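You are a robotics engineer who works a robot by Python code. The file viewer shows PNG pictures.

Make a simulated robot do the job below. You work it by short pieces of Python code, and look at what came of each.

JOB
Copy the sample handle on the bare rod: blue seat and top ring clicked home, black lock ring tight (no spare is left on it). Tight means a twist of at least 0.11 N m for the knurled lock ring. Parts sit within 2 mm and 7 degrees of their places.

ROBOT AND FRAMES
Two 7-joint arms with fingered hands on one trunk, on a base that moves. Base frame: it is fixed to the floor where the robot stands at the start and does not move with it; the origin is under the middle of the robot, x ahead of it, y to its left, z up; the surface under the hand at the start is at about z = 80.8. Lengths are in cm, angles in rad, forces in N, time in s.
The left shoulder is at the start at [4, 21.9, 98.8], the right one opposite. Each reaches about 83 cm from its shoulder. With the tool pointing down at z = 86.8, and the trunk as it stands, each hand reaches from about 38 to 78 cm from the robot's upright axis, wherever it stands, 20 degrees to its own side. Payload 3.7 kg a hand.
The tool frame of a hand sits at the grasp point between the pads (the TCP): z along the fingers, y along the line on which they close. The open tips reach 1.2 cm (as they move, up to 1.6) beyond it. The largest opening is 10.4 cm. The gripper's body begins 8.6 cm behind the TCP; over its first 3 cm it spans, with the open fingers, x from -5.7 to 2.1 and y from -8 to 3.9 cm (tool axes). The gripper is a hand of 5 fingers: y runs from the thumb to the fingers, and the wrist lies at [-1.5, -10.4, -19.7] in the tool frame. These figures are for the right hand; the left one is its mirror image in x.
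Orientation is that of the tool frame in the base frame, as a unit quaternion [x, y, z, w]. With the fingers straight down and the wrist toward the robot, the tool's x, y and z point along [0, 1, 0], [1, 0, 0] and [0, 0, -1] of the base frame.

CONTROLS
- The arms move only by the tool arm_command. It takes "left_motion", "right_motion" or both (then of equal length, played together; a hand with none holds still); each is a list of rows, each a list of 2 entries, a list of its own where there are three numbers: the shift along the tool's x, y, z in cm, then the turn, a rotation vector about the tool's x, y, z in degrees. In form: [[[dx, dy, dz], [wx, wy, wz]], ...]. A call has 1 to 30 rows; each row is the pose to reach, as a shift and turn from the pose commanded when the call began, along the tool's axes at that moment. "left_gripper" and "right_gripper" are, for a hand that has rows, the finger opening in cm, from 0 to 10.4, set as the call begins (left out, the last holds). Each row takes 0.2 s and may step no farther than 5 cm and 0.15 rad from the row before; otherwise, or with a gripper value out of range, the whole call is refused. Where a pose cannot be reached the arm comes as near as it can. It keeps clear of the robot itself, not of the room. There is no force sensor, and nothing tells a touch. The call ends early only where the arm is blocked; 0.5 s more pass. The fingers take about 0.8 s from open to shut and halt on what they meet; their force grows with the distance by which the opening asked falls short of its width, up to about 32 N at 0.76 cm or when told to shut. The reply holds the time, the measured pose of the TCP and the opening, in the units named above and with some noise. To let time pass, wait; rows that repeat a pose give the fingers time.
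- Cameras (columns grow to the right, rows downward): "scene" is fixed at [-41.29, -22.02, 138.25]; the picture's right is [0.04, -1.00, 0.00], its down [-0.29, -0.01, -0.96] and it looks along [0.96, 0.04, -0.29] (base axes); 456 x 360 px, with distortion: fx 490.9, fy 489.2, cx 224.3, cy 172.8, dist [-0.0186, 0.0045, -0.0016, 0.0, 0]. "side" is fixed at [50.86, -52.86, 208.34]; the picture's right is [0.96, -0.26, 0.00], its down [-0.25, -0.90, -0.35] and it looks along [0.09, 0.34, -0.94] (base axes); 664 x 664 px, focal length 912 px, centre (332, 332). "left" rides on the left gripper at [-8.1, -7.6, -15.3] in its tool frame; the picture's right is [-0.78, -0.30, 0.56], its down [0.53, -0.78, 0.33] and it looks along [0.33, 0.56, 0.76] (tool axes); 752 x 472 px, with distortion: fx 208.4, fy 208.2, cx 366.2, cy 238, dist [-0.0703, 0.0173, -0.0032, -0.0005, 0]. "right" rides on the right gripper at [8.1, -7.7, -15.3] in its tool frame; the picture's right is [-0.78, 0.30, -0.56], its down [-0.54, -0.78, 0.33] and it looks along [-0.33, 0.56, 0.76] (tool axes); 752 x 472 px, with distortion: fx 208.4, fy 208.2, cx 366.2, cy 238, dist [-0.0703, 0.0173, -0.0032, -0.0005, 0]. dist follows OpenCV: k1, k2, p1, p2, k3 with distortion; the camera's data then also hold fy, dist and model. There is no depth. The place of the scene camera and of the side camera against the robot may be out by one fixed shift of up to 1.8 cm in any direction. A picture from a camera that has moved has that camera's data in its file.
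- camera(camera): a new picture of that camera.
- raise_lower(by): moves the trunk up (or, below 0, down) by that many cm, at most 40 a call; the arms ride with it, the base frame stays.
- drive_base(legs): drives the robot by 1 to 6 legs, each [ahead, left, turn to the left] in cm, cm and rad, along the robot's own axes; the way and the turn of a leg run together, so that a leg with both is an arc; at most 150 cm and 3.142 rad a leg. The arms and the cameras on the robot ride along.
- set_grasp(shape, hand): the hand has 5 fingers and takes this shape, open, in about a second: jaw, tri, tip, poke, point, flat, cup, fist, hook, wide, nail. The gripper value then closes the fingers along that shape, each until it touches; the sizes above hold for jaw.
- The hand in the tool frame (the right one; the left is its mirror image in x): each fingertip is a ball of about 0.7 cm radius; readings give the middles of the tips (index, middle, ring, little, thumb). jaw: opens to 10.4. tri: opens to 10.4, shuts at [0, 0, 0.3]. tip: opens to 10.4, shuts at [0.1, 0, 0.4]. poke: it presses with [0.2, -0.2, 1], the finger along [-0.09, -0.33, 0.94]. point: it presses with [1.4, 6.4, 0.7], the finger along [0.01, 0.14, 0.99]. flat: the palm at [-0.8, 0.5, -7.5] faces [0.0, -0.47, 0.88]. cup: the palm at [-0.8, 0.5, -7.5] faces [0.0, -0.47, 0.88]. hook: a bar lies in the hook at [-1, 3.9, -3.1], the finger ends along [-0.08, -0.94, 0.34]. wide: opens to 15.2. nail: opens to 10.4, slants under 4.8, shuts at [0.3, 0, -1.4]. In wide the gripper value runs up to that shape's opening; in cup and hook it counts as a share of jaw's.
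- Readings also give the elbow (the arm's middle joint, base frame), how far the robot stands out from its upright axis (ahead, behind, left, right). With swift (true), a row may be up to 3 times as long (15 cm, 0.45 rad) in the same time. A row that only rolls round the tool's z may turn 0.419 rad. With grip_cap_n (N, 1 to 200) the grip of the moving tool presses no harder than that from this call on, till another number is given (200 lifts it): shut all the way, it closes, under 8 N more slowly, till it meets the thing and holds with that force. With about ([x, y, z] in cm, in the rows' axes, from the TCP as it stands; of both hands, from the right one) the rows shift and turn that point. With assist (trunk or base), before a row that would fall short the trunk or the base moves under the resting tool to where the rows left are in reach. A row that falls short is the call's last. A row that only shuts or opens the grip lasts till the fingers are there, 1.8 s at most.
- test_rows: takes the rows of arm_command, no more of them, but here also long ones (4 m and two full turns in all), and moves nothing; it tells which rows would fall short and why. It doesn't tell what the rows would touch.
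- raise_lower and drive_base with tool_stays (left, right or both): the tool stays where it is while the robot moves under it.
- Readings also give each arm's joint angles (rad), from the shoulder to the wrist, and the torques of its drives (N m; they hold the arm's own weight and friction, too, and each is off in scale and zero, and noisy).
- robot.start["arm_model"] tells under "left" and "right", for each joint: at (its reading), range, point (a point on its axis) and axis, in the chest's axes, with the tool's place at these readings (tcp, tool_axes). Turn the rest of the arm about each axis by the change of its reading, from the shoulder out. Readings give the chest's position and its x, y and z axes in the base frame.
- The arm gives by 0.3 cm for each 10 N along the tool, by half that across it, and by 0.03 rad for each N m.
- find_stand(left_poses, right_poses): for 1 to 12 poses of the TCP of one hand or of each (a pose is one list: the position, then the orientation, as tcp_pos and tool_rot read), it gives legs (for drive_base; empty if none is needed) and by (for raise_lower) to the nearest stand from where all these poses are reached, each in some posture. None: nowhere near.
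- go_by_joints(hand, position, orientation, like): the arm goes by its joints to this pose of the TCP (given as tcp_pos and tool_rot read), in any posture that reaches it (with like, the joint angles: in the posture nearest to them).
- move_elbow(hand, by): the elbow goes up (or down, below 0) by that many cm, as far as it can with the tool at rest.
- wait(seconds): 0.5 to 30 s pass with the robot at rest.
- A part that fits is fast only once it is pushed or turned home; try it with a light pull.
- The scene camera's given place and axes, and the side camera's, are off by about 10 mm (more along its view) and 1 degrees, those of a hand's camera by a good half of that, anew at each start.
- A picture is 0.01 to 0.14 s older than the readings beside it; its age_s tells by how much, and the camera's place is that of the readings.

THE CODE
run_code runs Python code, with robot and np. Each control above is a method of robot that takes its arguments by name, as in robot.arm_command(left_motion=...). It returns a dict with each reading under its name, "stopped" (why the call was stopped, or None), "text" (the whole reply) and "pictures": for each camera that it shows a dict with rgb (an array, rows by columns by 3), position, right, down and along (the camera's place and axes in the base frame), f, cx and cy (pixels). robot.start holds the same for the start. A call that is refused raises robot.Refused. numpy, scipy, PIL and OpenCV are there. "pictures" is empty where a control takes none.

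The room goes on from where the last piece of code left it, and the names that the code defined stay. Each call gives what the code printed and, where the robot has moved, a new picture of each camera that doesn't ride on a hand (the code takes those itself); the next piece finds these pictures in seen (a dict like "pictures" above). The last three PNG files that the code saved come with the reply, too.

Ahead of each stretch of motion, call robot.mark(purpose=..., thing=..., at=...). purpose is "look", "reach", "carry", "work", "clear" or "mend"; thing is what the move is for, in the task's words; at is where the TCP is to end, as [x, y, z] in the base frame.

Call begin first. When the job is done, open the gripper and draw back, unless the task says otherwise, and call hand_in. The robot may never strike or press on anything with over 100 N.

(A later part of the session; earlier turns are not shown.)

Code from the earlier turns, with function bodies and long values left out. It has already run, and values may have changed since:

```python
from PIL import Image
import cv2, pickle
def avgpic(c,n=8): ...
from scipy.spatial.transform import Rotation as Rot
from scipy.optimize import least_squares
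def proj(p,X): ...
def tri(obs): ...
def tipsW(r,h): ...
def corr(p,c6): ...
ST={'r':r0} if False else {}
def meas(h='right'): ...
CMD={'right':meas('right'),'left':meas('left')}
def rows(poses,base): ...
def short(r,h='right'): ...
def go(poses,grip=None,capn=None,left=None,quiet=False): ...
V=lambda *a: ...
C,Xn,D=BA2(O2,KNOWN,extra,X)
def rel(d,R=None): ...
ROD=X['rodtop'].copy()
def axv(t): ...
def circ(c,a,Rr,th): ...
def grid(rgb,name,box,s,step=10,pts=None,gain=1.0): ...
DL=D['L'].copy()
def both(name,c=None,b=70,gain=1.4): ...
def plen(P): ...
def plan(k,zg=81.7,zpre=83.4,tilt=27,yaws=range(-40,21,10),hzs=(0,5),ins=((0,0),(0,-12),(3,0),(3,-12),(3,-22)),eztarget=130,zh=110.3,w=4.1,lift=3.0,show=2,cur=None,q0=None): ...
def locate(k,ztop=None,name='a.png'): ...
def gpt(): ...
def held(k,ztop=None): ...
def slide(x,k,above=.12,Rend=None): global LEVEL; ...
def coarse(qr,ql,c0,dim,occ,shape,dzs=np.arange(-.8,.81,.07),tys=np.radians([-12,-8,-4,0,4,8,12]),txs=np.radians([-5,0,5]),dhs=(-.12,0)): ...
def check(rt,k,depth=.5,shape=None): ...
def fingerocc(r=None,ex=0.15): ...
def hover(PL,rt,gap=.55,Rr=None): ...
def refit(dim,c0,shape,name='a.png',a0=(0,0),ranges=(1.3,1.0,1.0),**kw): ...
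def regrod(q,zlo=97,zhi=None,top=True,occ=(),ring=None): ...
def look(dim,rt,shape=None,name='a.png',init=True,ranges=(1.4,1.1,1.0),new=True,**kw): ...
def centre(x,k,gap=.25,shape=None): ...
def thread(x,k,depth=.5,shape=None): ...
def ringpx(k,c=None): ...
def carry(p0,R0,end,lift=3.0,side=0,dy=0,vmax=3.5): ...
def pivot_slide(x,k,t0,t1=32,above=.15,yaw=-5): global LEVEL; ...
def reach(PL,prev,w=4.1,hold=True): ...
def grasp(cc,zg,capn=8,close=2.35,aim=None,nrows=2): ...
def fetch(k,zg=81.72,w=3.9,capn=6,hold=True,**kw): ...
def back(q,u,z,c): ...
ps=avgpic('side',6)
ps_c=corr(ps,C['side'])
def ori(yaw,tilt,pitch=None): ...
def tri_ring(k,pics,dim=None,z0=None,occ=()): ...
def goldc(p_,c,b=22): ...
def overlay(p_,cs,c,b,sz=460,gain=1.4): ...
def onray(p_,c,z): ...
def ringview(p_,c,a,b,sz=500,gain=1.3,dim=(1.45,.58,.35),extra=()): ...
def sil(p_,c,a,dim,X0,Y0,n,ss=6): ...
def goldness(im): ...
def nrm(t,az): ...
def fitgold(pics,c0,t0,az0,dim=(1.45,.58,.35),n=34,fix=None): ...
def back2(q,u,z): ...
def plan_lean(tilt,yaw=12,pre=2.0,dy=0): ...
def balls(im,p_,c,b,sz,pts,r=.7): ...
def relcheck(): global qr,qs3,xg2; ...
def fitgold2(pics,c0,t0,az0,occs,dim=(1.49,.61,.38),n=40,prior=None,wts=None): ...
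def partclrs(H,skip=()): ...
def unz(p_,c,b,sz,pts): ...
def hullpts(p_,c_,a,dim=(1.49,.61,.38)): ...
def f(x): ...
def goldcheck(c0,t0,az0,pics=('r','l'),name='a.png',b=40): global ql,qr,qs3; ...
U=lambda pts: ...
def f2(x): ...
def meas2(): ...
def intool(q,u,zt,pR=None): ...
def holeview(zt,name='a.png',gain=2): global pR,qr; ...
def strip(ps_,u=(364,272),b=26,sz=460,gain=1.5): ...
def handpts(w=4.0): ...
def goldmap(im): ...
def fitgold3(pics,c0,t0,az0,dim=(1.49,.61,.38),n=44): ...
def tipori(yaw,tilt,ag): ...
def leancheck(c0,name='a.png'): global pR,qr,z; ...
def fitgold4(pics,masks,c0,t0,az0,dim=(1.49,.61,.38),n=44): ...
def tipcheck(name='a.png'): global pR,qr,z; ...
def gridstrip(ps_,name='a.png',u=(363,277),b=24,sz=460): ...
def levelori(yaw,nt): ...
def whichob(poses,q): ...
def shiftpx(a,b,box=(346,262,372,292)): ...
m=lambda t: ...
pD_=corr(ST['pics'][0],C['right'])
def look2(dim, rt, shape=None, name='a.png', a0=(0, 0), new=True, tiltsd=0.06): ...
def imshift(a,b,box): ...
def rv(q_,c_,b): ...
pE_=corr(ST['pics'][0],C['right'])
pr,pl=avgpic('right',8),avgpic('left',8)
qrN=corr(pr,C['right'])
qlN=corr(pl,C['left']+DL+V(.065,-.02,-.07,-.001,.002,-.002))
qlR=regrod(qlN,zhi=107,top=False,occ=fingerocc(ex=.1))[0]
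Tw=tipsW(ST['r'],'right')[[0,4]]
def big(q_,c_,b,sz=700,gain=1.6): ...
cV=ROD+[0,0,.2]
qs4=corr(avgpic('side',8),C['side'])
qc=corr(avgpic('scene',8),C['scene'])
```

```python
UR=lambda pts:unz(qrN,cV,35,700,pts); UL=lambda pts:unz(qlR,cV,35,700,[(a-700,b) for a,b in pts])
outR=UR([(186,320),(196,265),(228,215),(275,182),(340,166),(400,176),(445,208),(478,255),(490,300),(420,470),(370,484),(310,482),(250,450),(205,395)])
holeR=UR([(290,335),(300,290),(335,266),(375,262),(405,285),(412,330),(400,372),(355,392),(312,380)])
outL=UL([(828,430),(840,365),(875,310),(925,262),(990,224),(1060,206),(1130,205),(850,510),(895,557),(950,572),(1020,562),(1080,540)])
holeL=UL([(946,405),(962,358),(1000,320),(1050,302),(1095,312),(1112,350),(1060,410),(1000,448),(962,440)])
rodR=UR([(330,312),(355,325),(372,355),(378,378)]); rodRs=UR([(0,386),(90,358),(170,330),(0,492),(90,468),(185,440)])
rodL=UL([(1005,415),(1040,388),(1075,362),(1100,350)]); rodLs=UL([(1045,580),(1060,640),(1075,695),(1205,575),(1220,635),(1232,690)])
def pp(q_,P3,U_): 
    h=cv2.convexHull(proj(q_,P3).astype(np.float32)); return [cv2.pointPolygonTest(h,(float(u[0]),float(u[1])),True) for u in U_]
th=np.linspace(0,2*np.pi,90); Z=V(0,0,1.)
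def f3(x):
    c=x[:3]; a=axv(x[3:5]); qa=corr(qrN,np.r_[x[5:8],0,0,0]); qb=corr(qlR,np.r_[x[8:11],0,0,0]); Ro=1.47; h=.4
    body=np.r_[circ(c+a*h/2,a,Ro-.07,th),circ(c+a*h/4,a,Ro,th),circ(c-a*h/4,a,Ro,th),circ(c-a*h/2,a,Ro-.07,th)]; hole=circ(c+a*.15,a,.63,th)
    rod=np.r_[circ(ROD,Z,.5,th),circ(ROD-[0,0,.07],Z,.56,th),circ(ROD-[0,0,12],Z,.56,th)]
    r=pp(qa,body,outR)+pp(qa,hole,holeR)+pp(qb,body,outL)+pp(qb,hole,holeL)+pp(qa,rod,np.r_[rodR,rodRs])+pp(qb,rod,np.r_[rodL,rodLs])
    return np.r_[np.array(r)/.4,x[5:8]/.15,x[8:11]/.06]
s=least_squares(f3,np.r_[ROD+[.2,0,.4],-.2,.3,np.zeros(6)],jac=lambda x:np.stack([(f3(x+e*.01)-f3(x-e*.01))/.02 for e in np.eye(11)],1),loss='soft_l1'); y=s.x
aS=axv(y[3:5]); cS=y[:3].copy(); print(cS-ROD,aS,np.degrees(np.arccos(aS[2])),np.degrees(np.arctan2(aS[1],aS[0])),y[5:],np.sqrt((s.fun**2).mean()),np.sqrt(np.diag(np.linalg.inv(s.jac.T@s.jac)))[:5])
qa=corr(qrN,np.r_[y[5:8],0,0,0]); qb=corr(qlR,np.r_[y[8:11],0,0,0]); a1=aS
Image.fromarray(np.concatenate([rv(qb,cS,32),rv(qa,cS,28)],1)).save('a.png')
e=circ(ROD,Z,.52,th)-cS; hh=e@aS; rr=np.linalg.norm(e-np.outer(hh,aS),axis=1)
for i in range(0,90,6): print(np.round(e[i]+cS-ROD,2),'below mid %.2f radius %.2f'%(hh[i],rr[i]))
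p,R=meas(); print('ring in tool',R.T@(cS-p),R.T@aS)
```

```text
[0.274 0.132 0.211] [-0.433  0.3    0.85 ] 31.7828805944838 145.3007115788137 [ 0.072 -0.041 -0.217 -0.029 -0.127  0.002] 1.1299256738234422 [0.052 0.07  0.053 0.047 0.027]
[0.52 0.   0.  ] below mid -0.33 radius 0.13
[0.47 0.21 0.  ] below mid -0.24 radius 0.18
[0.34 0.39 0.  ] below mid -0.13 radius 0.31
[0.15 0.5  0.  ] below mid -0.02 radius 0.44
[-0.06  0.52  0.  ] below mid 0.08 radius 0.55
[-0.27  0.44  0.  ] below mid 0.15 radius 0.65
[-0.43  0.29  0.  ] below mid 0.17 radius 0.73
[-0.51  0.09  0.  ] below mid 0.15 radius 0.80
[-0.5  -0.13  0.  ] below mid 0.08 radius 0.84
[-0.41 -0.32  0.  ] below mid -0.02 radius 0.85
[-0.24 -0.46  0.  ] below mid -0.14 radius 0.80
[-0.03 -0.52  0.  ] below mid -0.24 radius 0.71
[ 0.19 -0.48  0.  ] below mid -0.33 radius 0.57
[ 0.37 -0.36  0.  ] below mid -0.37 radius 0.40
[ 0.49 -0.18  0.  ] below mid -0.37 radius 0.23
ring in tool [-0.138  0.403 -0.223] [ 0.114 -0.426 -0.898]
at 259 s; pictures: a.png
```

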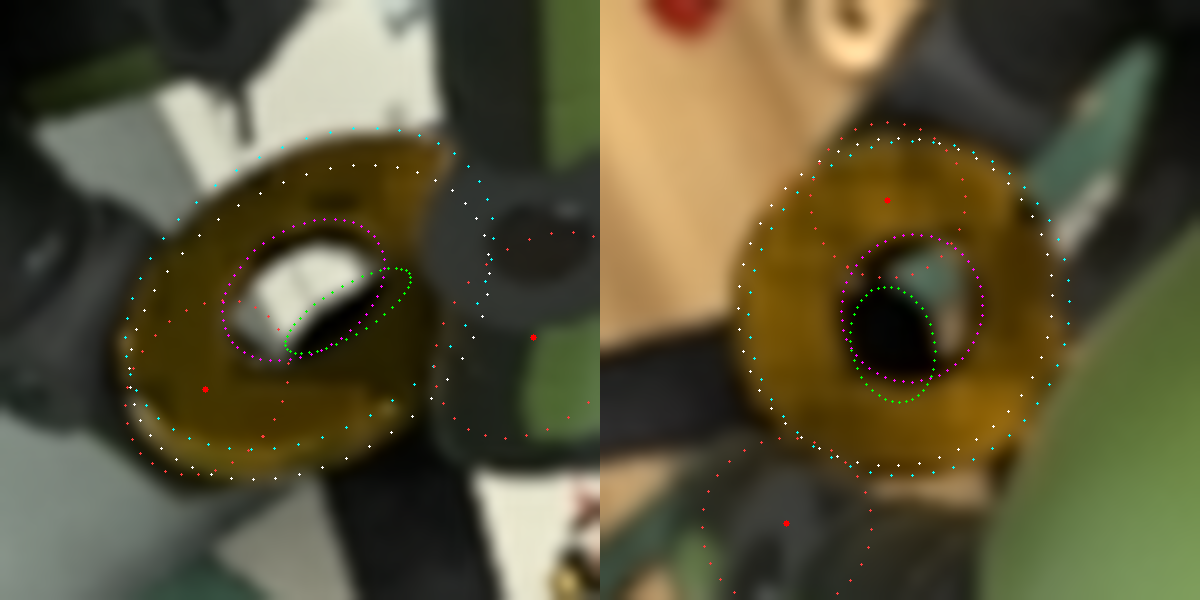

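```python
robot.mark(purpose='mend',thing='gold ring',at=np.round(CMD['right'][0]+[-.15,-.3,0],1).tolist())
prev=ST['pics']
def view2(prev,name='a.png',gain=1.25):
    pr,pl=avgpic('right',6),avgpic('left',6); ST['pics']=(pr,pl)
    def cut(p_,u,b): return np.clip(cv2.resize(np.asarray(p_['rgb'],float)[u[1]-b:u[1]+b,u[0]-b:u[0]+b],(480,480),interpolation=cv2.INTER_LANCZOS4)*gain,0,255).astype(np.uint8)
    im=np.concatenate([np.concatenate([cut(a,(365,274),26),cut(b,(492,84),28)],1) for a,b in (prev,(pr,pl))],0)
    im[::48]=(im[::48]*.75+60).astype(np.uint8); im[:,::48]=(im[:,::48]*.75+60).astype(np.uint8); Image.fromarray(im).save(name)
r=go([rel([-.02,-.08,.02]),rel([-.04,-.16,.04]),rel([-.05,-.22,.05])]); view2(prev)
```

```text
t 260.3 stop None tcp [ 56.72   0.03 108.97] err [-0.052  0.04   0.284] rot [-0.24  0.27  0.27] w 1.71 elbow [46.66, -26.44, 130.56] chest z 112.6
   q [2.169, 0.119, -1.611, 1.845, -1.635, 1.735, -1.408] tq [11.53, 1.76, 4.7, -2.42, -0.7, 0.16, 0.02] tips [-0.02, 1.68, 0.45] [0.0, -1.8, 0.32]
at 261 s; pictures: scene, side, a.png
```

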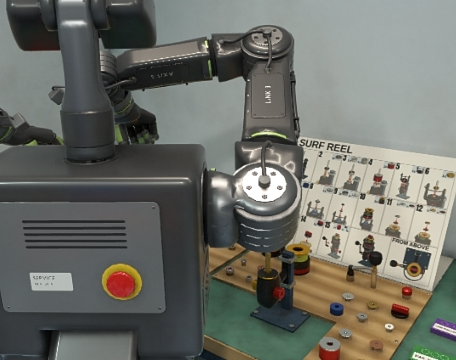

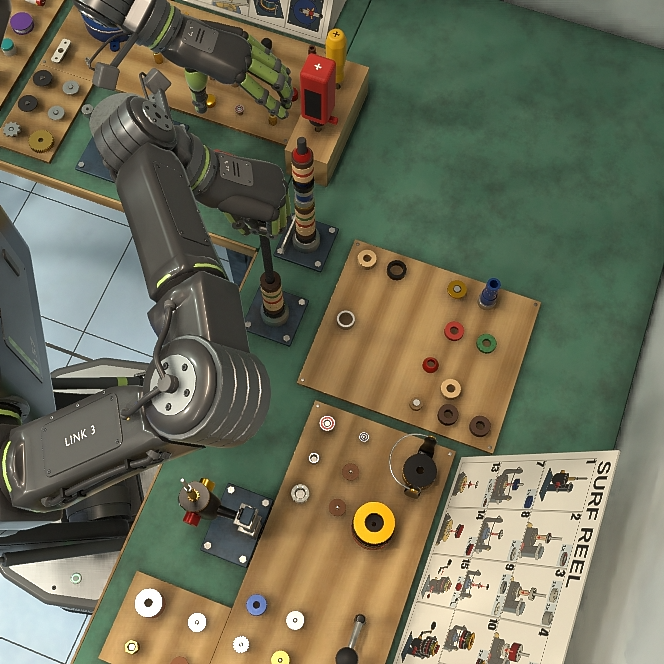

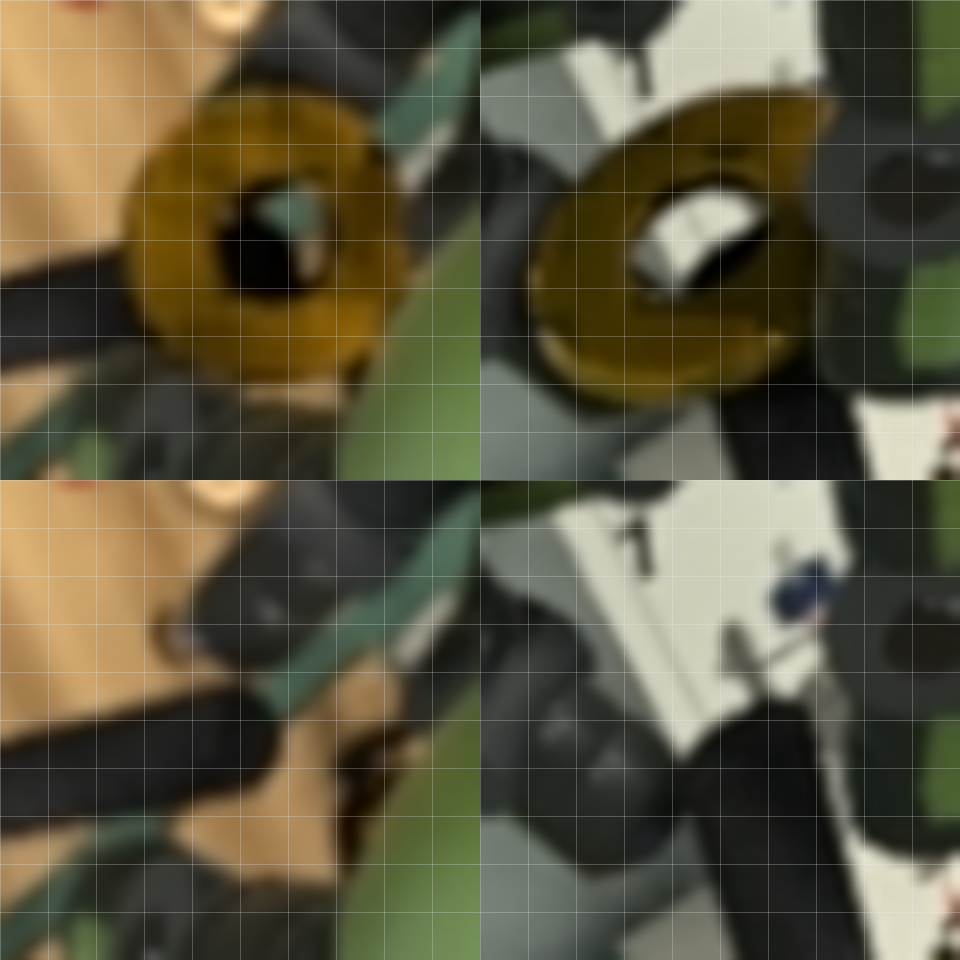

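```python
pr,pl=ST['pics']; ps5=avgpic('side',8); pc5=avgpic('scene',6)
Image.fromarray(np.clip(pl['rgb']*1.25,0,255).astype(np.uint8)).resize((1504,944),Image.LANCZOS).save('a.png')
Image.fromarray(np.clip(pr['rgb']*1.25,0,255).astype(np.uint8)).resize((1504,944),Image.LANCZOS).save('b.png')
d=np.abs(ps5['rgb']-qs4['rgb']).mean(2); Image.fromarray(np.concatenate([np.clip(ps5['rgb'],0,255).astype(np.uint8),np.repeat(np.clip(d*5,0,255).astype(np.uint8)[...,None],3,2)],1)).save('c.png')
```

```text
at 261 s; pictures: a.png, b.png, c.png
```

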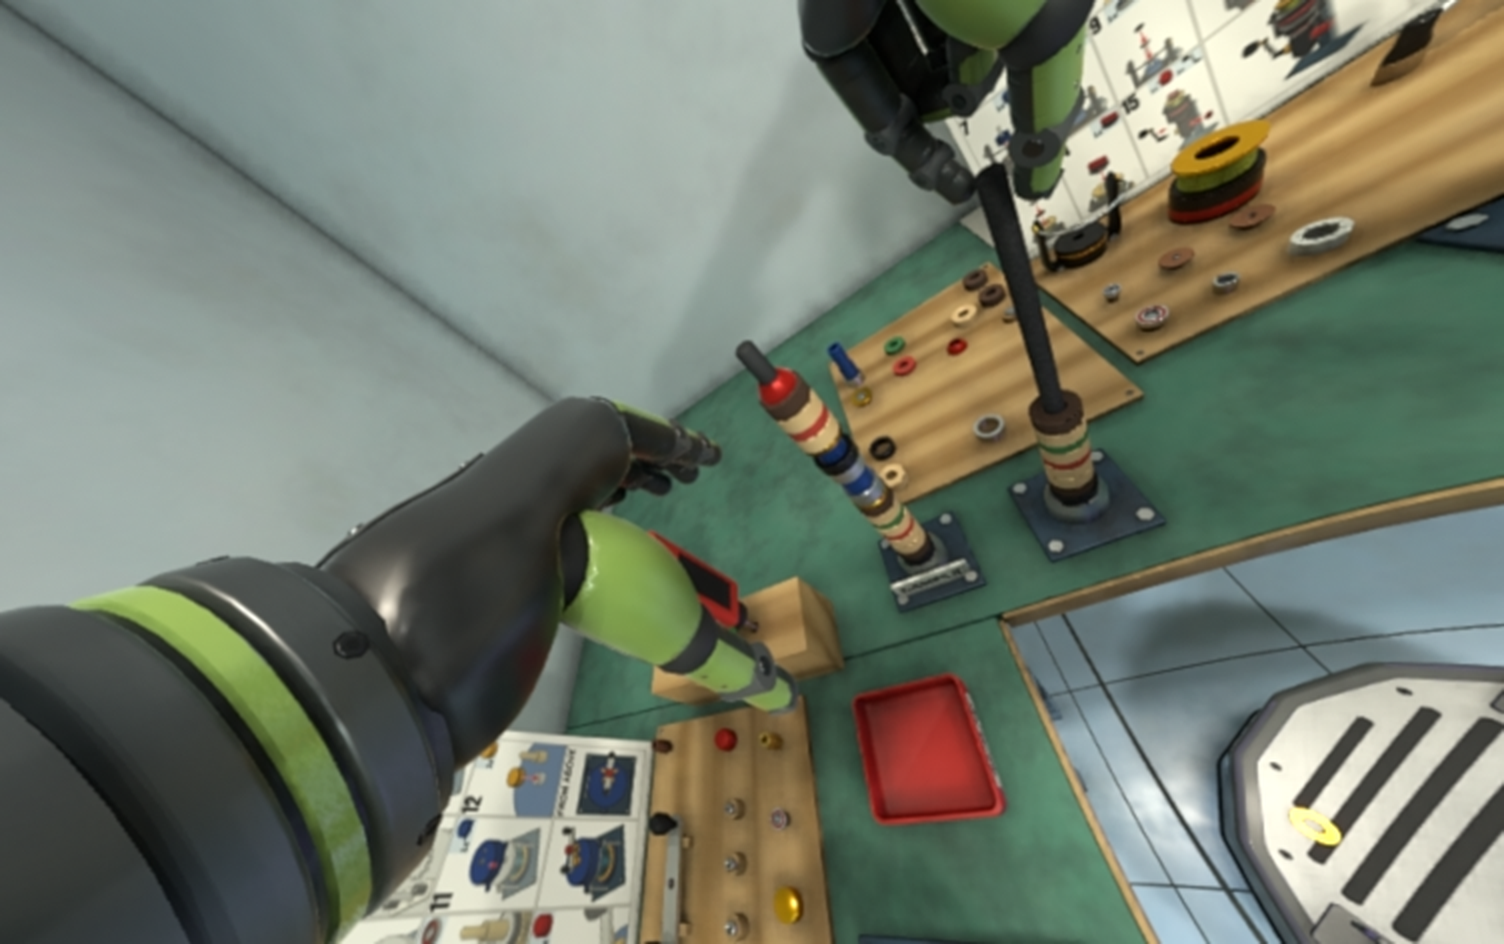

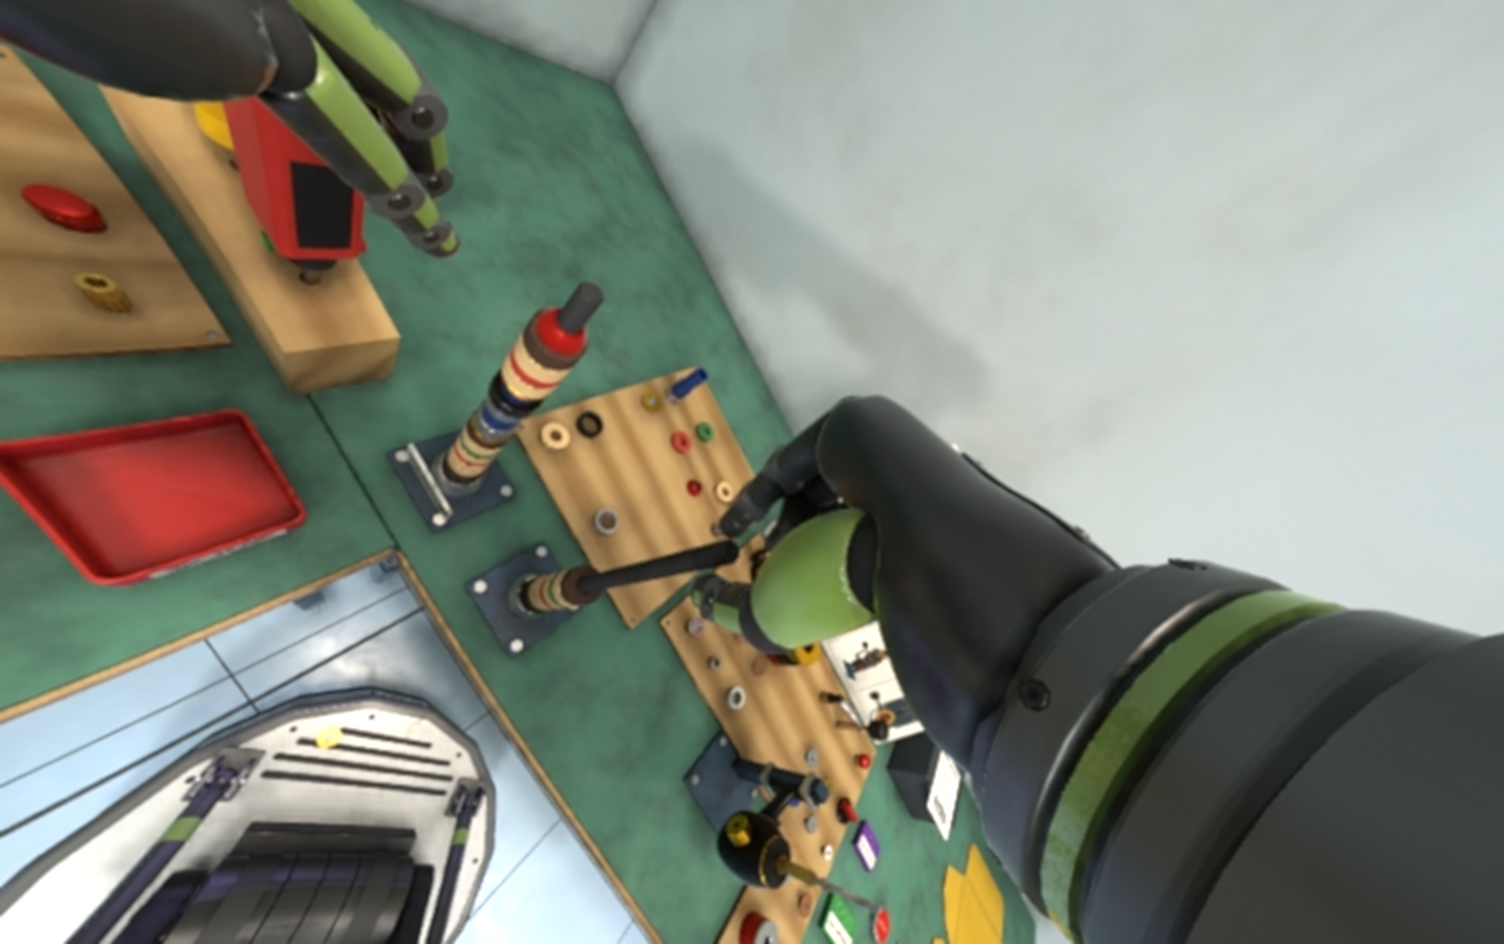

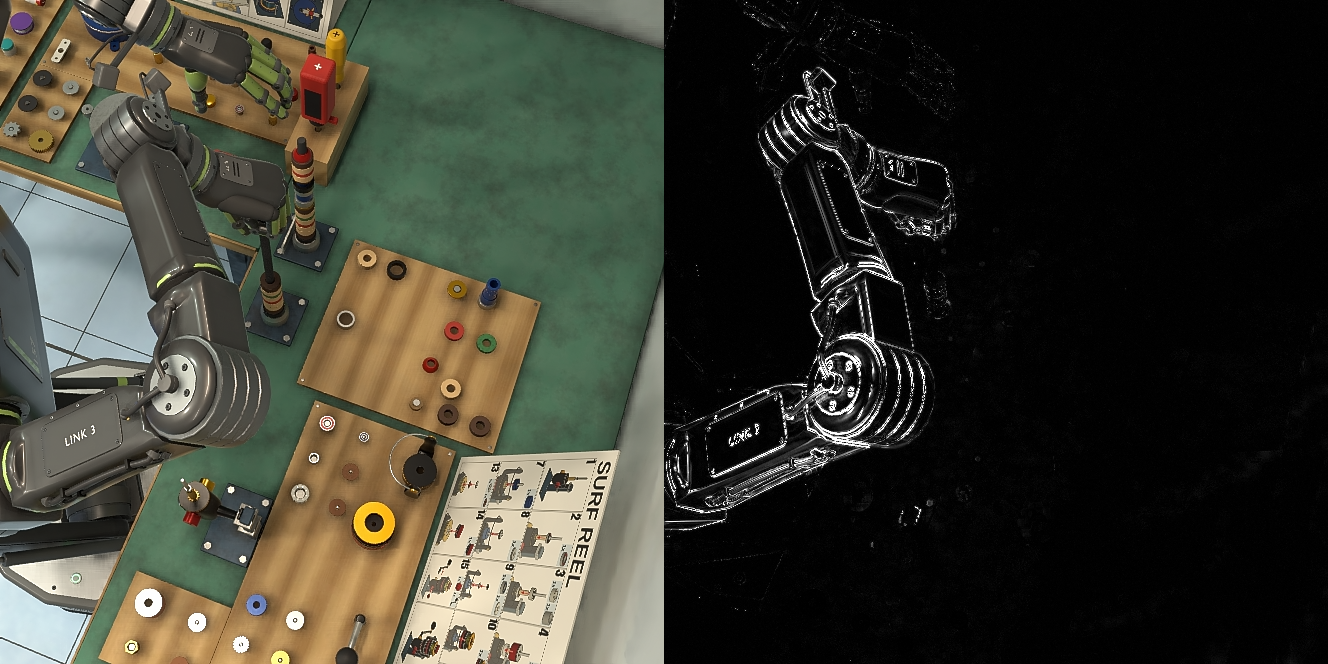

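```python
qrN=corr(pr,C['right']); qlN=corr(pl,C['left']+DL+V(.065,-.02,-.07,-.001,.002,-.002))
uL=V(657,412.5); uR=V(164,368.5); cF,e=tri([(qlN,uL),(qrN,uR)]); print(cF,e)
def crop(p_,u,b,sz=500,gain=1.):
    u=np.round(u).astype(int); im=np.pad(np.asarray(p_['rgb'],float),((60,60),(60,60),(0,0)))[u[1]-b+60:u[1]+b+60,u[0]-b+60:u[0]+b+60]; return np.clip(cv2.resize(im,(sz,sz),interpolation=cv2.INTER_LANCZOS4)*gain,0,255).astype(np.uint8)
Image.fromarray(np.concatenate([crop(pl,uL,30),crop(pr,uR,30)],1)).save('a.png')
r=ST['r']; print({k:v for k,v in r.items() if k not in ('pictures','text') and not k.startswith('left') and not k.startswith('right')})
print(r['text'][:1500])
```

```text
[34.72   4.51  20.496] [array([-0.4, -0.1]), array([0. , 0.1])]
{'stopped': None, 'clock': 260.3, 'trunk travel left (down, up)': [-36.5, 10.7], 'robot x, y, heading': [16.94, -2.91, 0.003], 'stands out': [49.2, 36.5, 59.5, 29.0], 'chest position': [16.76, -2.83, 112.6], 'chest axes': [[1.0, -0.0001, -0.0013], [0.0001, 1.0, -0.0018], [0.0013, 0.0018, 1.0]]}
clock: 260.3
left_tcp_pos: [58.36, 19.1, 105.9]
left_tool_rot: [0.845, 0.518, 0.069, 0.112]
left_gripper_width: 10.33
left_shape: jaw
left_fingertips: [[-0.61, 5.83, 0.3], [1.09, 5.88, 0.37], [2.79, 6.04, 0.06], [4.26, 5.71, -1.98], [0.0, -5.92, 0.23]]
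left_joint angles: [1.075, 1.271, -0.607, 2.335, 1.337, -1.236, 0.55]
left_joint torques: [8.13, 4.34, 5.79, -0.68, -0.59, 0.87, -0.03]
left_elbow: [30.5, 48.85, 109.34]
right_tcp_pos: [56.72, 0.03, 108.97]
right_tool_rot: [0.746, 0.661, -0.041, 0.067]
right_gripper_width: 1.71
right_shape: tip
right_fingertips: [[-0.02, 1.68, 0.45], [-0.88, -0.42, -4.78], [-2.45, -0.71, -5.6], [-3.59, -0.81, -6.13], [0.0, -1.8, 0.32]]
right_joint angles: [2.169, 0.119, -1.611, 1.845, -1.635, 1.735, -1.408]
right_joint torques: [11.53, 1.76, 4.7, -2.42, -0.7, 0.16, 0.02]
right_elbow: [46.66, -26.44, 130.56]
right joints allow a turn about the tool's z of: [1.222, -1.396]
trunk travel left (down, up): [-36.5, 10.7]
robot x, y, heading: [16.94, -2.91, 0.003]
stands out: [49.2, 36.5, 59.5, 29.0]
chest position: [16.76, -2.83, 112.6]
chest axes: [[1.0, -0.0001, -0.0013], [0.0001, 1.0, -0.0018], [0.0013, 0.0018, 1.0]]
at 261 s; pictures: a.png
```

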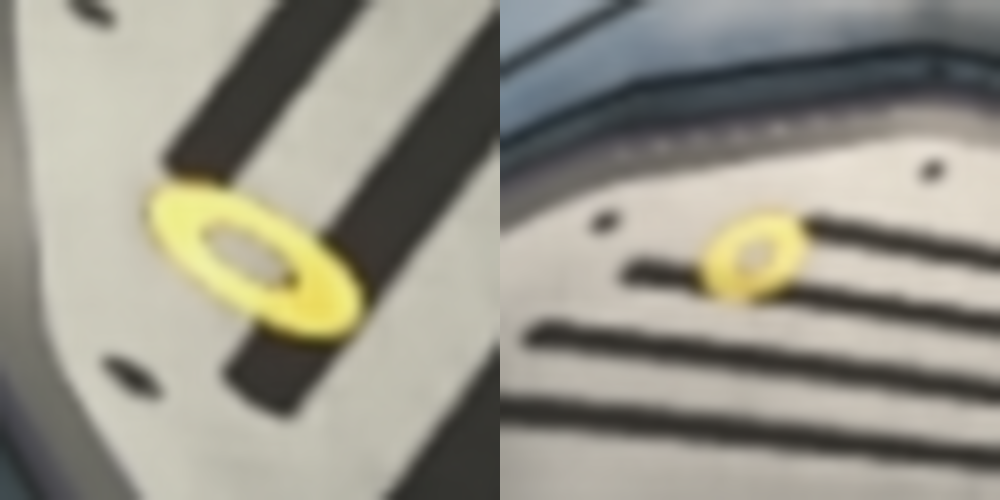

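```python
print(robot.start['text'][:2500])
S=robot.start['pictures']
Image.fromarray(np.concatenate([cv2.resize(np.asarray(S['side']['rgb']),(720,720)),cv2.resize(np.asarray(S['scene']['rgb']),(912,720))],1)).save('a.png')
Image.fromarray(np.clip(cv2.resize(pr['rgb'][320:472,0:300],(1500,760),interpolation=cv2.INTER_LANCZOS4),0,255).astype(np.uint8)).save('b.png')
RB=lambda yaw,t=0,pt=0:Rot.from_matrix(ori(yaw,t,pt)).as_quat().tolist()
for yaw in (0,45,90,135,180):
    rr=robot.find_stand(right_poses=[[34.7,4.5,19.8]+RB(yaw)]); print('right',yaw,rr['text'][:300])
for yaw in (0,-45,-90,-135,180):
    rr=robot.find_stand(left_poses=[[34.7,4.5,19.8]+RB(yaw)]); print('left',yaw,rr['text'][:300])
```

```text
clock: 0.0
left_tcp_pos: [53.02, 23.08, 105.92]
left_tool_rot: [0.707, 0.707, -0.001, 0.0]
left_gripper_width: 10.33
left_shape: jaw
left_fingertips: [[-0.61, 5.83, 0.3], [1.09, 5.88, 0.37], [2.79, 6.04, 0.06], [4.26, 5.71, -1.98], [0.0, -5.92, 0.23]]
left_joint angles: [1.73, 0.648, -0.843, 1.518, 1.136, -1.936, 0.648]
left_joint torques: [15.06, -0.62, 5.25, 0.53, -0.54, 0.66, 0.08]
left_elbow: [29.56, 40.4, 103.97]
right_tcp_pos: [55.74, -20.7, 100.31]
right_tool_rot: [0.707, 0.707, -0.001, 0.0]
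right_gripper_width: 10.36
right_shape: jaw
right_fingertips: [[0.64, 5.79, 0.22], [-1.08, 5.89, 0.5], [-2.82, 5.85, -0.01], [-4.29, 5.73, -1.87], [-0.03, -5.89, 0.21]]
right_joint angles: [1.66, 0.656, -0.972, 1.553, -2.018, 1.777, -2.424]
right_joint torques: [14.82, -1.58, 5.44, 1.11, -0.49, -0.65, 0.02]
right_elbow: [30.06, -39.93, 102.35]
trunk travel left (down, up): [-22.5, 24.6]
robot x, y, heading: [0.01, 0.27, 0.002]
stands out: [63.4, 42.7, 47.8, 47.9]
chest position: [0.23, 0.04, 98.68]
chest axes: [[1.0, 0.0, -0.002], [0.0, 1.0, -0.0001], [0.002, 0.0001, 1.0]]
right 0 legs: [[-15.0, 15.0, 0.0]]
by: -30.0
right 45 legs: [[-15.0, 15.0, 0.0]]
by: -30.0
right 90 legs: [[-7.5, 22.5, 0.0]]
by: -30.0
right 135 legs: [[-7.5, -7.5, 0.0], [0.0, 0.0, 1.047]]
by: -30.0
right 180 legs: [[-15.0, 15.0, 0.0], [0.0, 0.0, 1.047]]
by: -30.0
left 0 legs: [[-15.0, 0.0, 0.0]]
by: -30.0
left -45 legs: [[-7.5, -7.5, 0.0]]
by: -30.0
left -90 legs: [[-7.5, -15.0, 0.0], [0.0, 0.0, -0.262]]
by: -30.0
left -135 legs: [[-7.5, -15.0, 0.0], [0.0, 0.0, -0.524]]
by: -30.0
left 180 legs: [[-7.5, -22.5, 0.0], [0.0, 0.0, -0.524]]
by: -30.0
at 261 s; pictures: scene, side, a.png, b.png
```

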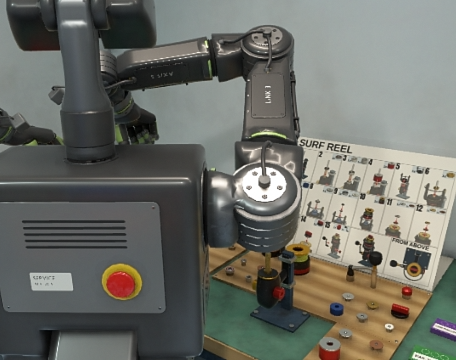

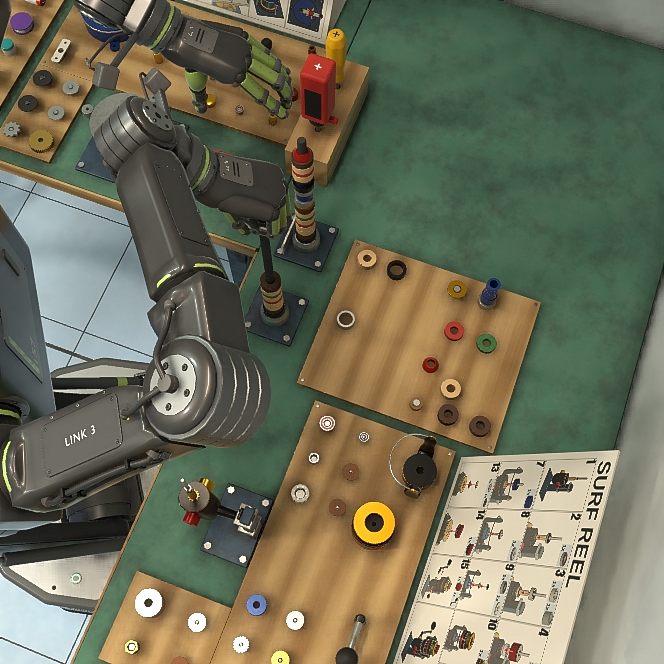

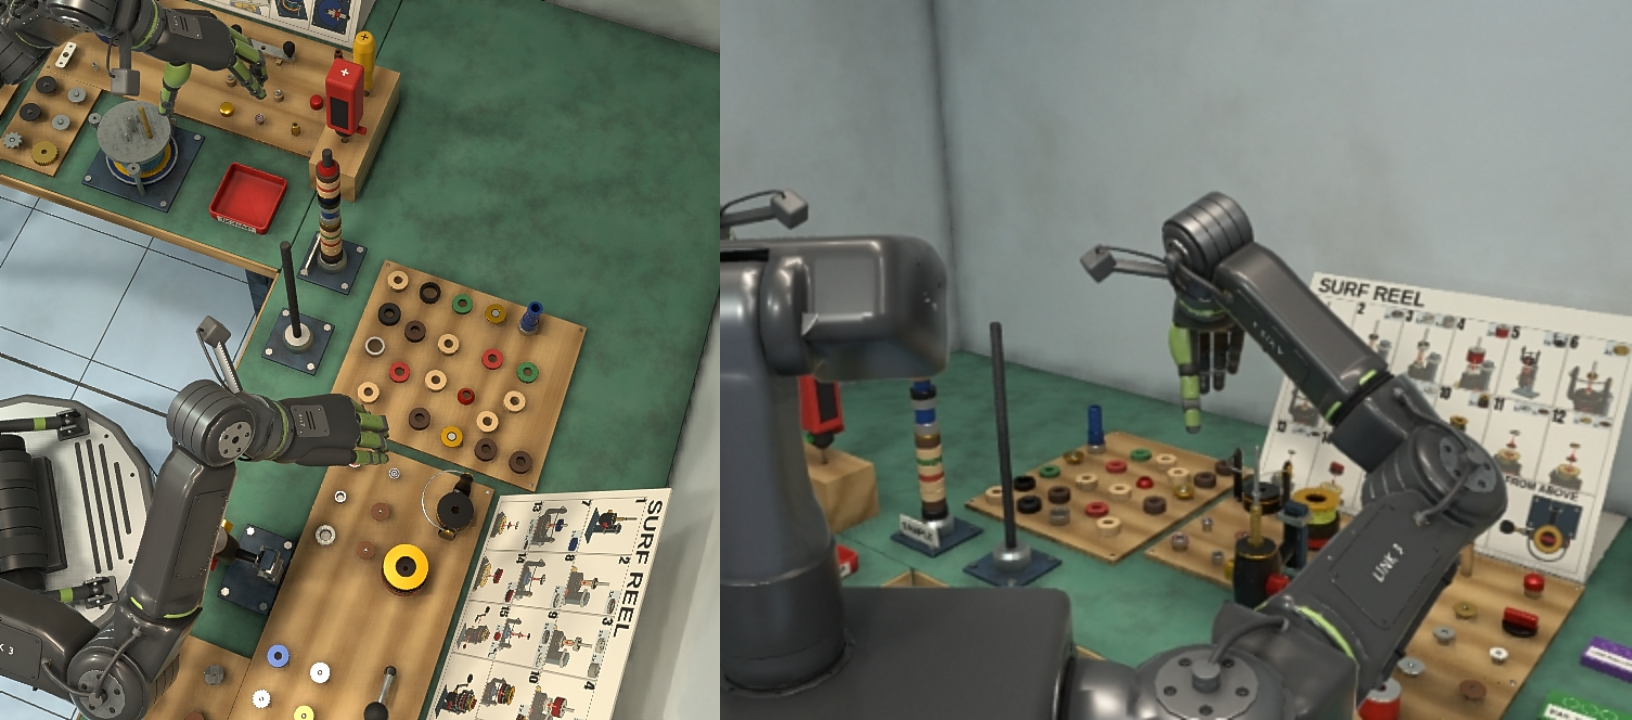

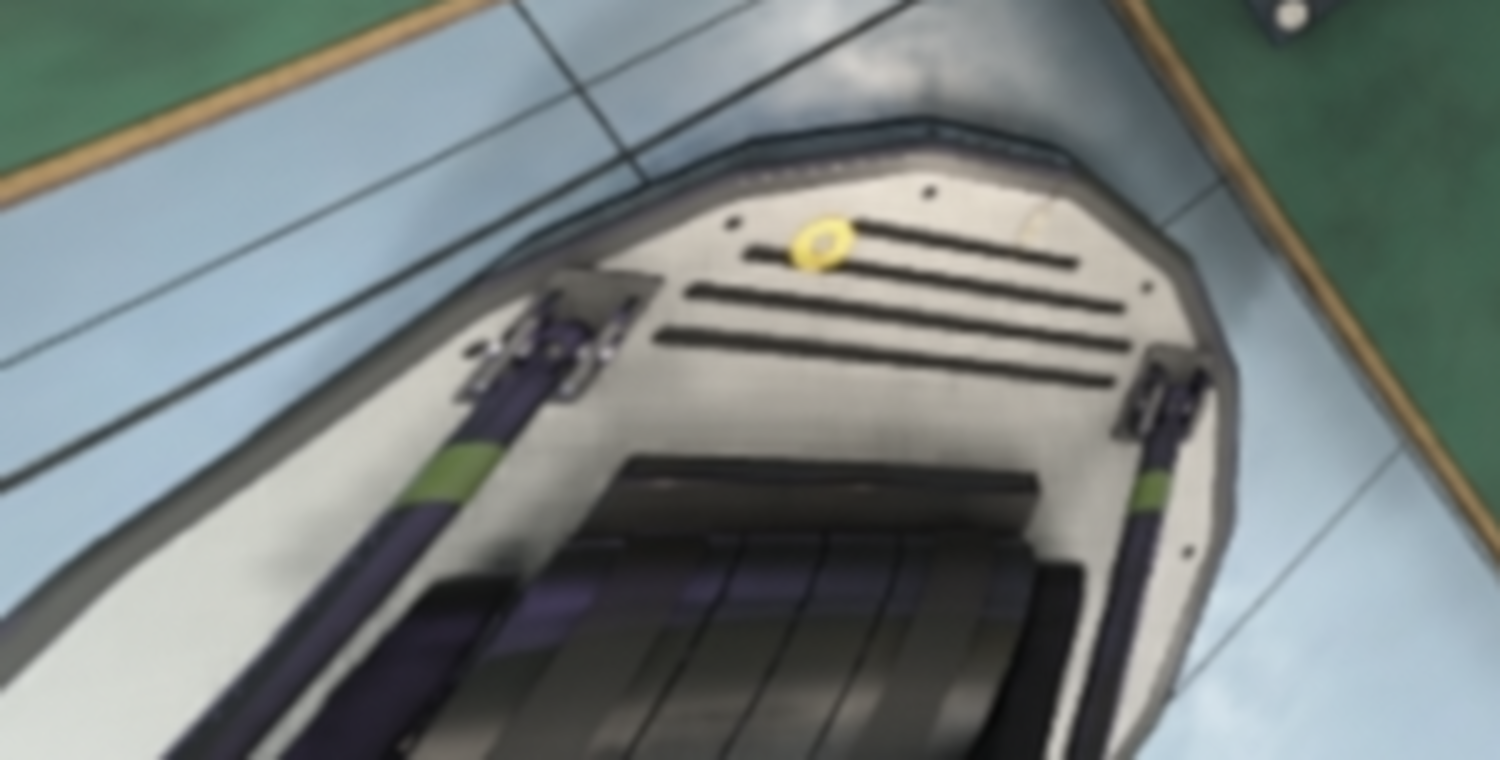

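```python
for zz in (15,20,25,30,35,40):
    cl=back2(qlN,uL,zz); cr=back2(qrN,uR,zz); A=proj(qlN,circ(cl,Z,1.48,th)); B=proj(qrN,circ(cr,Z,1.48,th))
    print(zz,cl,cr,'left len %.1f right len %.1f'%(np.ptp(A@V(.84,.54)),np.ptp(B@V(.8,-.6))))
s0=corr(S['side'],C['side']); qs5=corr(ps5,C['side'])
grid(S['side']['rgb'],'a.png',(0,340,180,620),4,step=20,gain=1.2); grid(ps['rgb'],'b.png',(0,330,220,620),4,step=20,gain=1.2); grid(pr['rgb'],'c.png',(80,330,260,420),8,step=10,gain=1.);
```

```text
15 [34.152  3.782 15.   ] [33.961  4.188 15.   ] left len 26.8 right len 12.5
20 [34.636  4.419 20.   ] [34.685  4.506 20.   ] left len 28.2 right len 13.1
25 [35.119  5.056 25.   ] [35.409  4.824 25.   ] left len 29.7 right len 13.8
30 [35.603  5.693 30.   ] [36.133  5.141 30.   ] left len 31.4 right len 14.5
35 [36.087  6.33  35.   ] [36.857  5.459 35.   ] left len 33.3 right len 15.3
40 [36.571  6.967 40.   ] [37.581  5.777 40.   ] left len 35.5 right len 16.3
at 261 s; pictures: a.png, b.png, c.png
```

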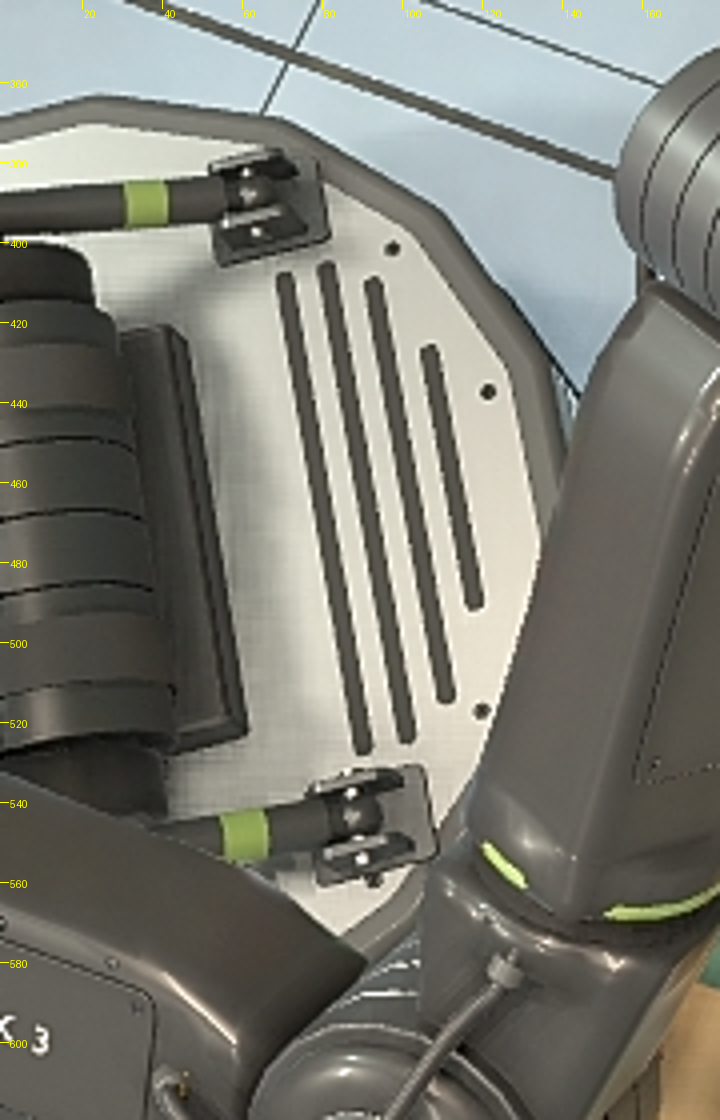

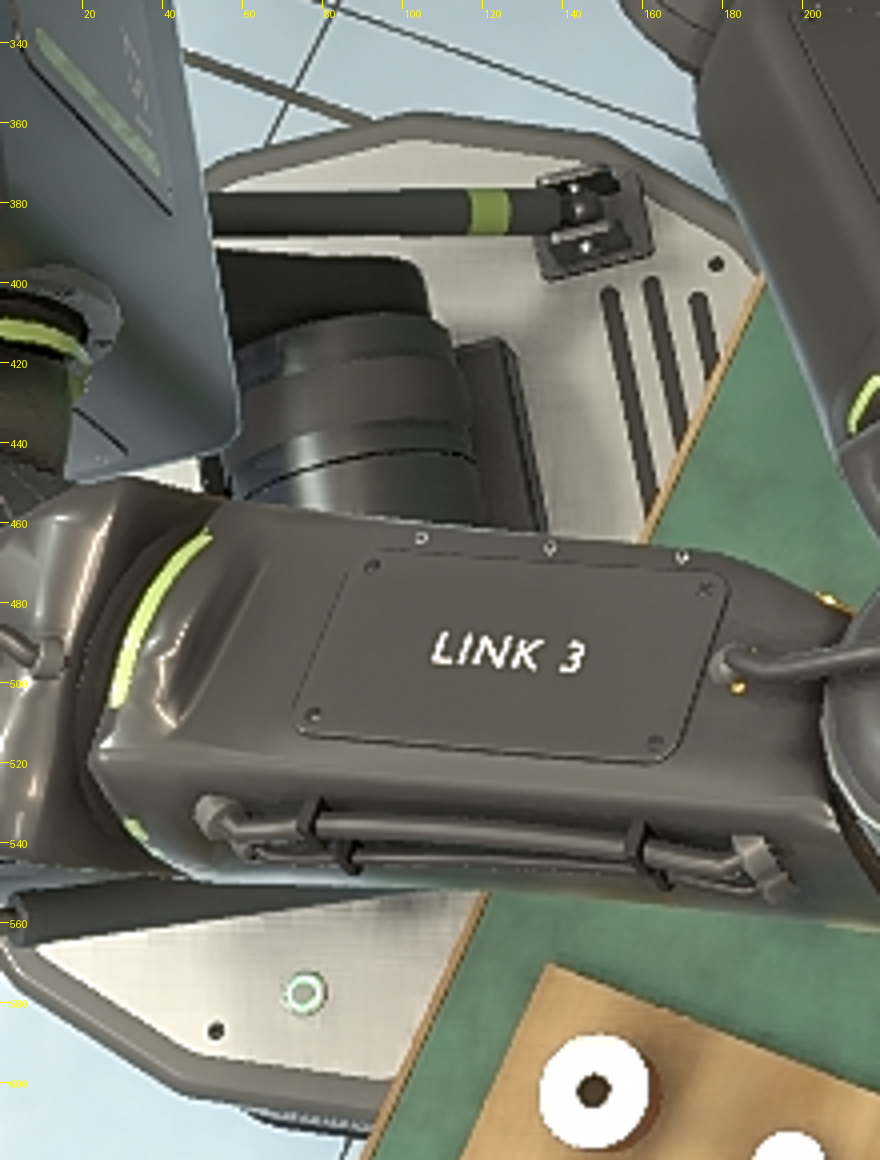

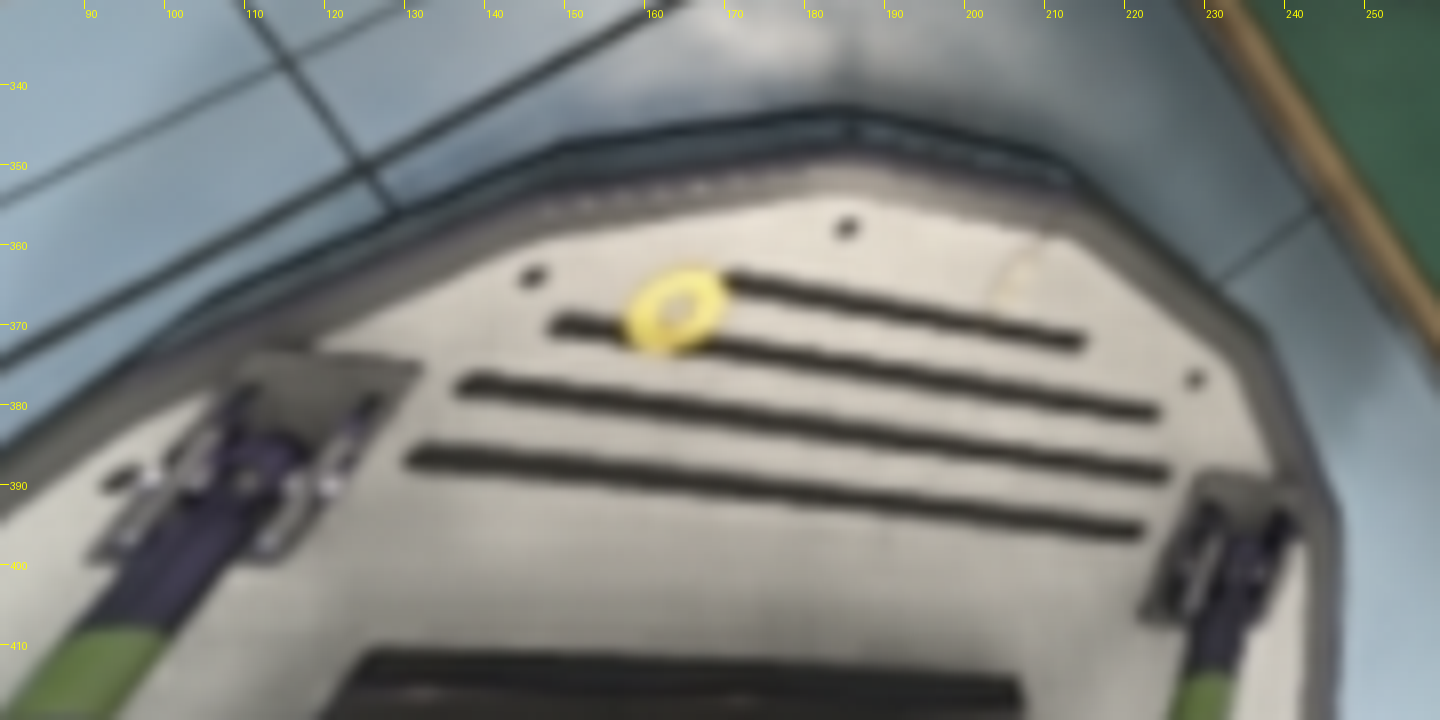

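```python
bA,e=tri([(ps_c,V(178.5,395.5)),(qrN,V(146,364))]); print(bA,e)
ZP=bA[2]; cF=(back2(qlN,uL,ZP+.3)+back2(qrN,uR,ZP+.3))/2; print(cF,cF[:2]-[16.94,-2.91])
for nm,u in (('front rim',(186,354)),('rim2',(147,359)),('rim3',(212,358)),('outer',(186,343)),('bracket',(132,375)),('block L',(125,411)),('block R',(207,414))):
    print(nm,np.round(back2(qrN,u,ZP)[:2]-[16.94,-2.91],1))
def test(hand,p,R):
    cur=CMD[hand]; rr=robot.test_rows(**{hand+'_motion':rows([(np.array(p,float),R)],cur)}); return rr['text']
for hand,sg in (('right',1),('left',-1)):
    for yaw in (0,60,120,180):
        print(hand,yaw*sg,test(hand,cF+[0,0,-.8],ori(yaw*sg,0,0))[:700].replace('\n',' | '))
```

```text
[35.656  9.712 23.96 ] [array([ 0.2, -0. ]), array([-0.1,  0.2])]
[35.175  4.869 24.26 ] [18.235  7.779]
front rim [23.4  4.1]
rim2 [20.1 13.1]
rim3 [23.8 -4.1]
outer [26.5  5.8]
bracket [15.6 14. ]
block L [ 7.4 10.3]
block R [  7.5 -10.8]
right 0 right hand would fall short: row 1 (row 1: the arm would meet the robot's body; short by 25.1 cm and 0.052 rad; no clear posture reaches the last pose from here; it does with the base -14.1 cm ahead and 14.1 to the left and the trunk moved by -30.0; with assist the robot looks for a place from which the rows are in reach) | right fingertips at the last pose, as now bent (base frame): [[36.7, 5.0, 23.2], [34.6, 4.2, 28.4], [34.3, 2.4, 29.2], [34.2, 1.3, 29.8], [33.2, 5.0, 23.3]]
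right 60 right hand would fall short: row 1 (row 1: joint 3, 5 at its end (1 is at the shoulder); short by 38.8 cm and 0.524 rad; no clear posture reaches the last pose from here; it does with the base -10.0 cm ahead and 0.0 to the left and the trunk moved by -30.0; with assist the robot looks for a place from which the rows are in reach) | right fingertips at the last pose, as now bent (base frame): [[35.8, 6.4, 23.2], [35.5, 4.2, 28.4], [36.8, 3.1, 29.2], [37.7, 2.5, 29.8], [34.1, 3.4, 23.3]]
right 120 right hand would fall short: row 1 (row 1: joint 5 at its end (1 is at the shoulder); short by 46.7 cm and 1.187 rad; no clear posture reaches the last pose from here; it does with the base -10.0 cm ahead and 0.0 to the left and the trunk moved by -30.0; with assist the robot looks for a place from which the rows are in reach) | right fingertips at the last pose, as now bent (base frame): [[34.1, 6.4, 23.2], [35.9, 5.0, 28.4], [37.5, 5.6, 29.2], [38.5, 6.1, 29.8], [35.9, 3.4, 23.3]]
right 180 right hand would fall short: row 1 (row 1: the arm would meet the robot's body; short by 43.1 cm and 1.466 rad; no clear posture reaches the last pose from here; it does with the base 0.0 cm ahead and 30.0 to the left and the trunk moved by -30.0; with assist the robot looks for a place from which the rows are in reach) | right fingertips at the last pose, as now bent (base frame): [[33.3, 5.0, 23.2], [35.4, 5.8, 28.4], [35.7, 7.4, 29.2], [35.8, 8.5, 29.8], [36.8, 5.0, 23.3]]
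left 0 left hand would fall short: row 1 (row 1: joint 4 at its end (1 is at the shoulder); short by 75.8 cm and 0.471 rad; no clear posture reaches the last pose from here; it does with the base 0.0 cm ahead and -20.0 to the left and the trunk moved by -15.0; with assist the robot looks for a place from which the rows are in reach) | left fingertips at the last pose, as now bent (base frame): [[41.2, 4.4, 23.3], [41.3, 6.1, 23.2], [41.4, 7.8, 23.6], [41.1, 9.3, 25.5], [29.5, 5.0, 23.3]]
left -60 left hand would fall short: row 1 (row 1: the arm is stretched; short by 10.2 cm and 0.07 rad; no clear posture reaches the last pose from here; it does with the base -10.0 cm ahead and 0.0 to the left and the trunk moved by -30.0; with assist the robot looks for a place from which the rows are in reach) | left fingertips at the last pose, as now bent (base frame): [[37.8, -0.3, 23.3], [39.3, 0.5, 23.2], [40.8, 1.2, 23.6], [42.0, 2.3, 25.5], [32.5, 10.1, 23.4]]
left -120 left hand would fall short: row 1 (row 1: the arm is stretched; short by 13.2 cm and 0.244 rad; no clear posture reaches the last pose from here; it does with the base -14.1 cm ahead and 14.1 to the left and the trunk moved by -30.0; with assist the robot looks for a place from which the rows are in reach) | left fingertips at the last pose, as now bent (base frame): [[32.0, 0.3, 23.2], [33.4, -0.6, 23.1], [34.8, -1.6, 23.5], [36.3, -2.1, 25.4], [38.4, 10.1, 23.4]]
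left -180 left hand would fall short: row 1 (row 1: the arm is stretched; short by 16.9 cm and 0.524 rad; no clear posture reaches the last pose from here; it does with the base -14.1 cm ahead and -14.1 to the left and the trunk moved by -30.0; with assist the robot looks for a place from which the rows are in reach) | left fingertips at the last pose, as now bent (base frame): [[29.6, 5.6, 23.3], [29.5, 3.9, 23.1], [29.4, 2.2, 23.5], [29.7, 0.7, 25.4], [41.3, 5.0, 23.4]]
at 261 s; pictures: scene, side
```

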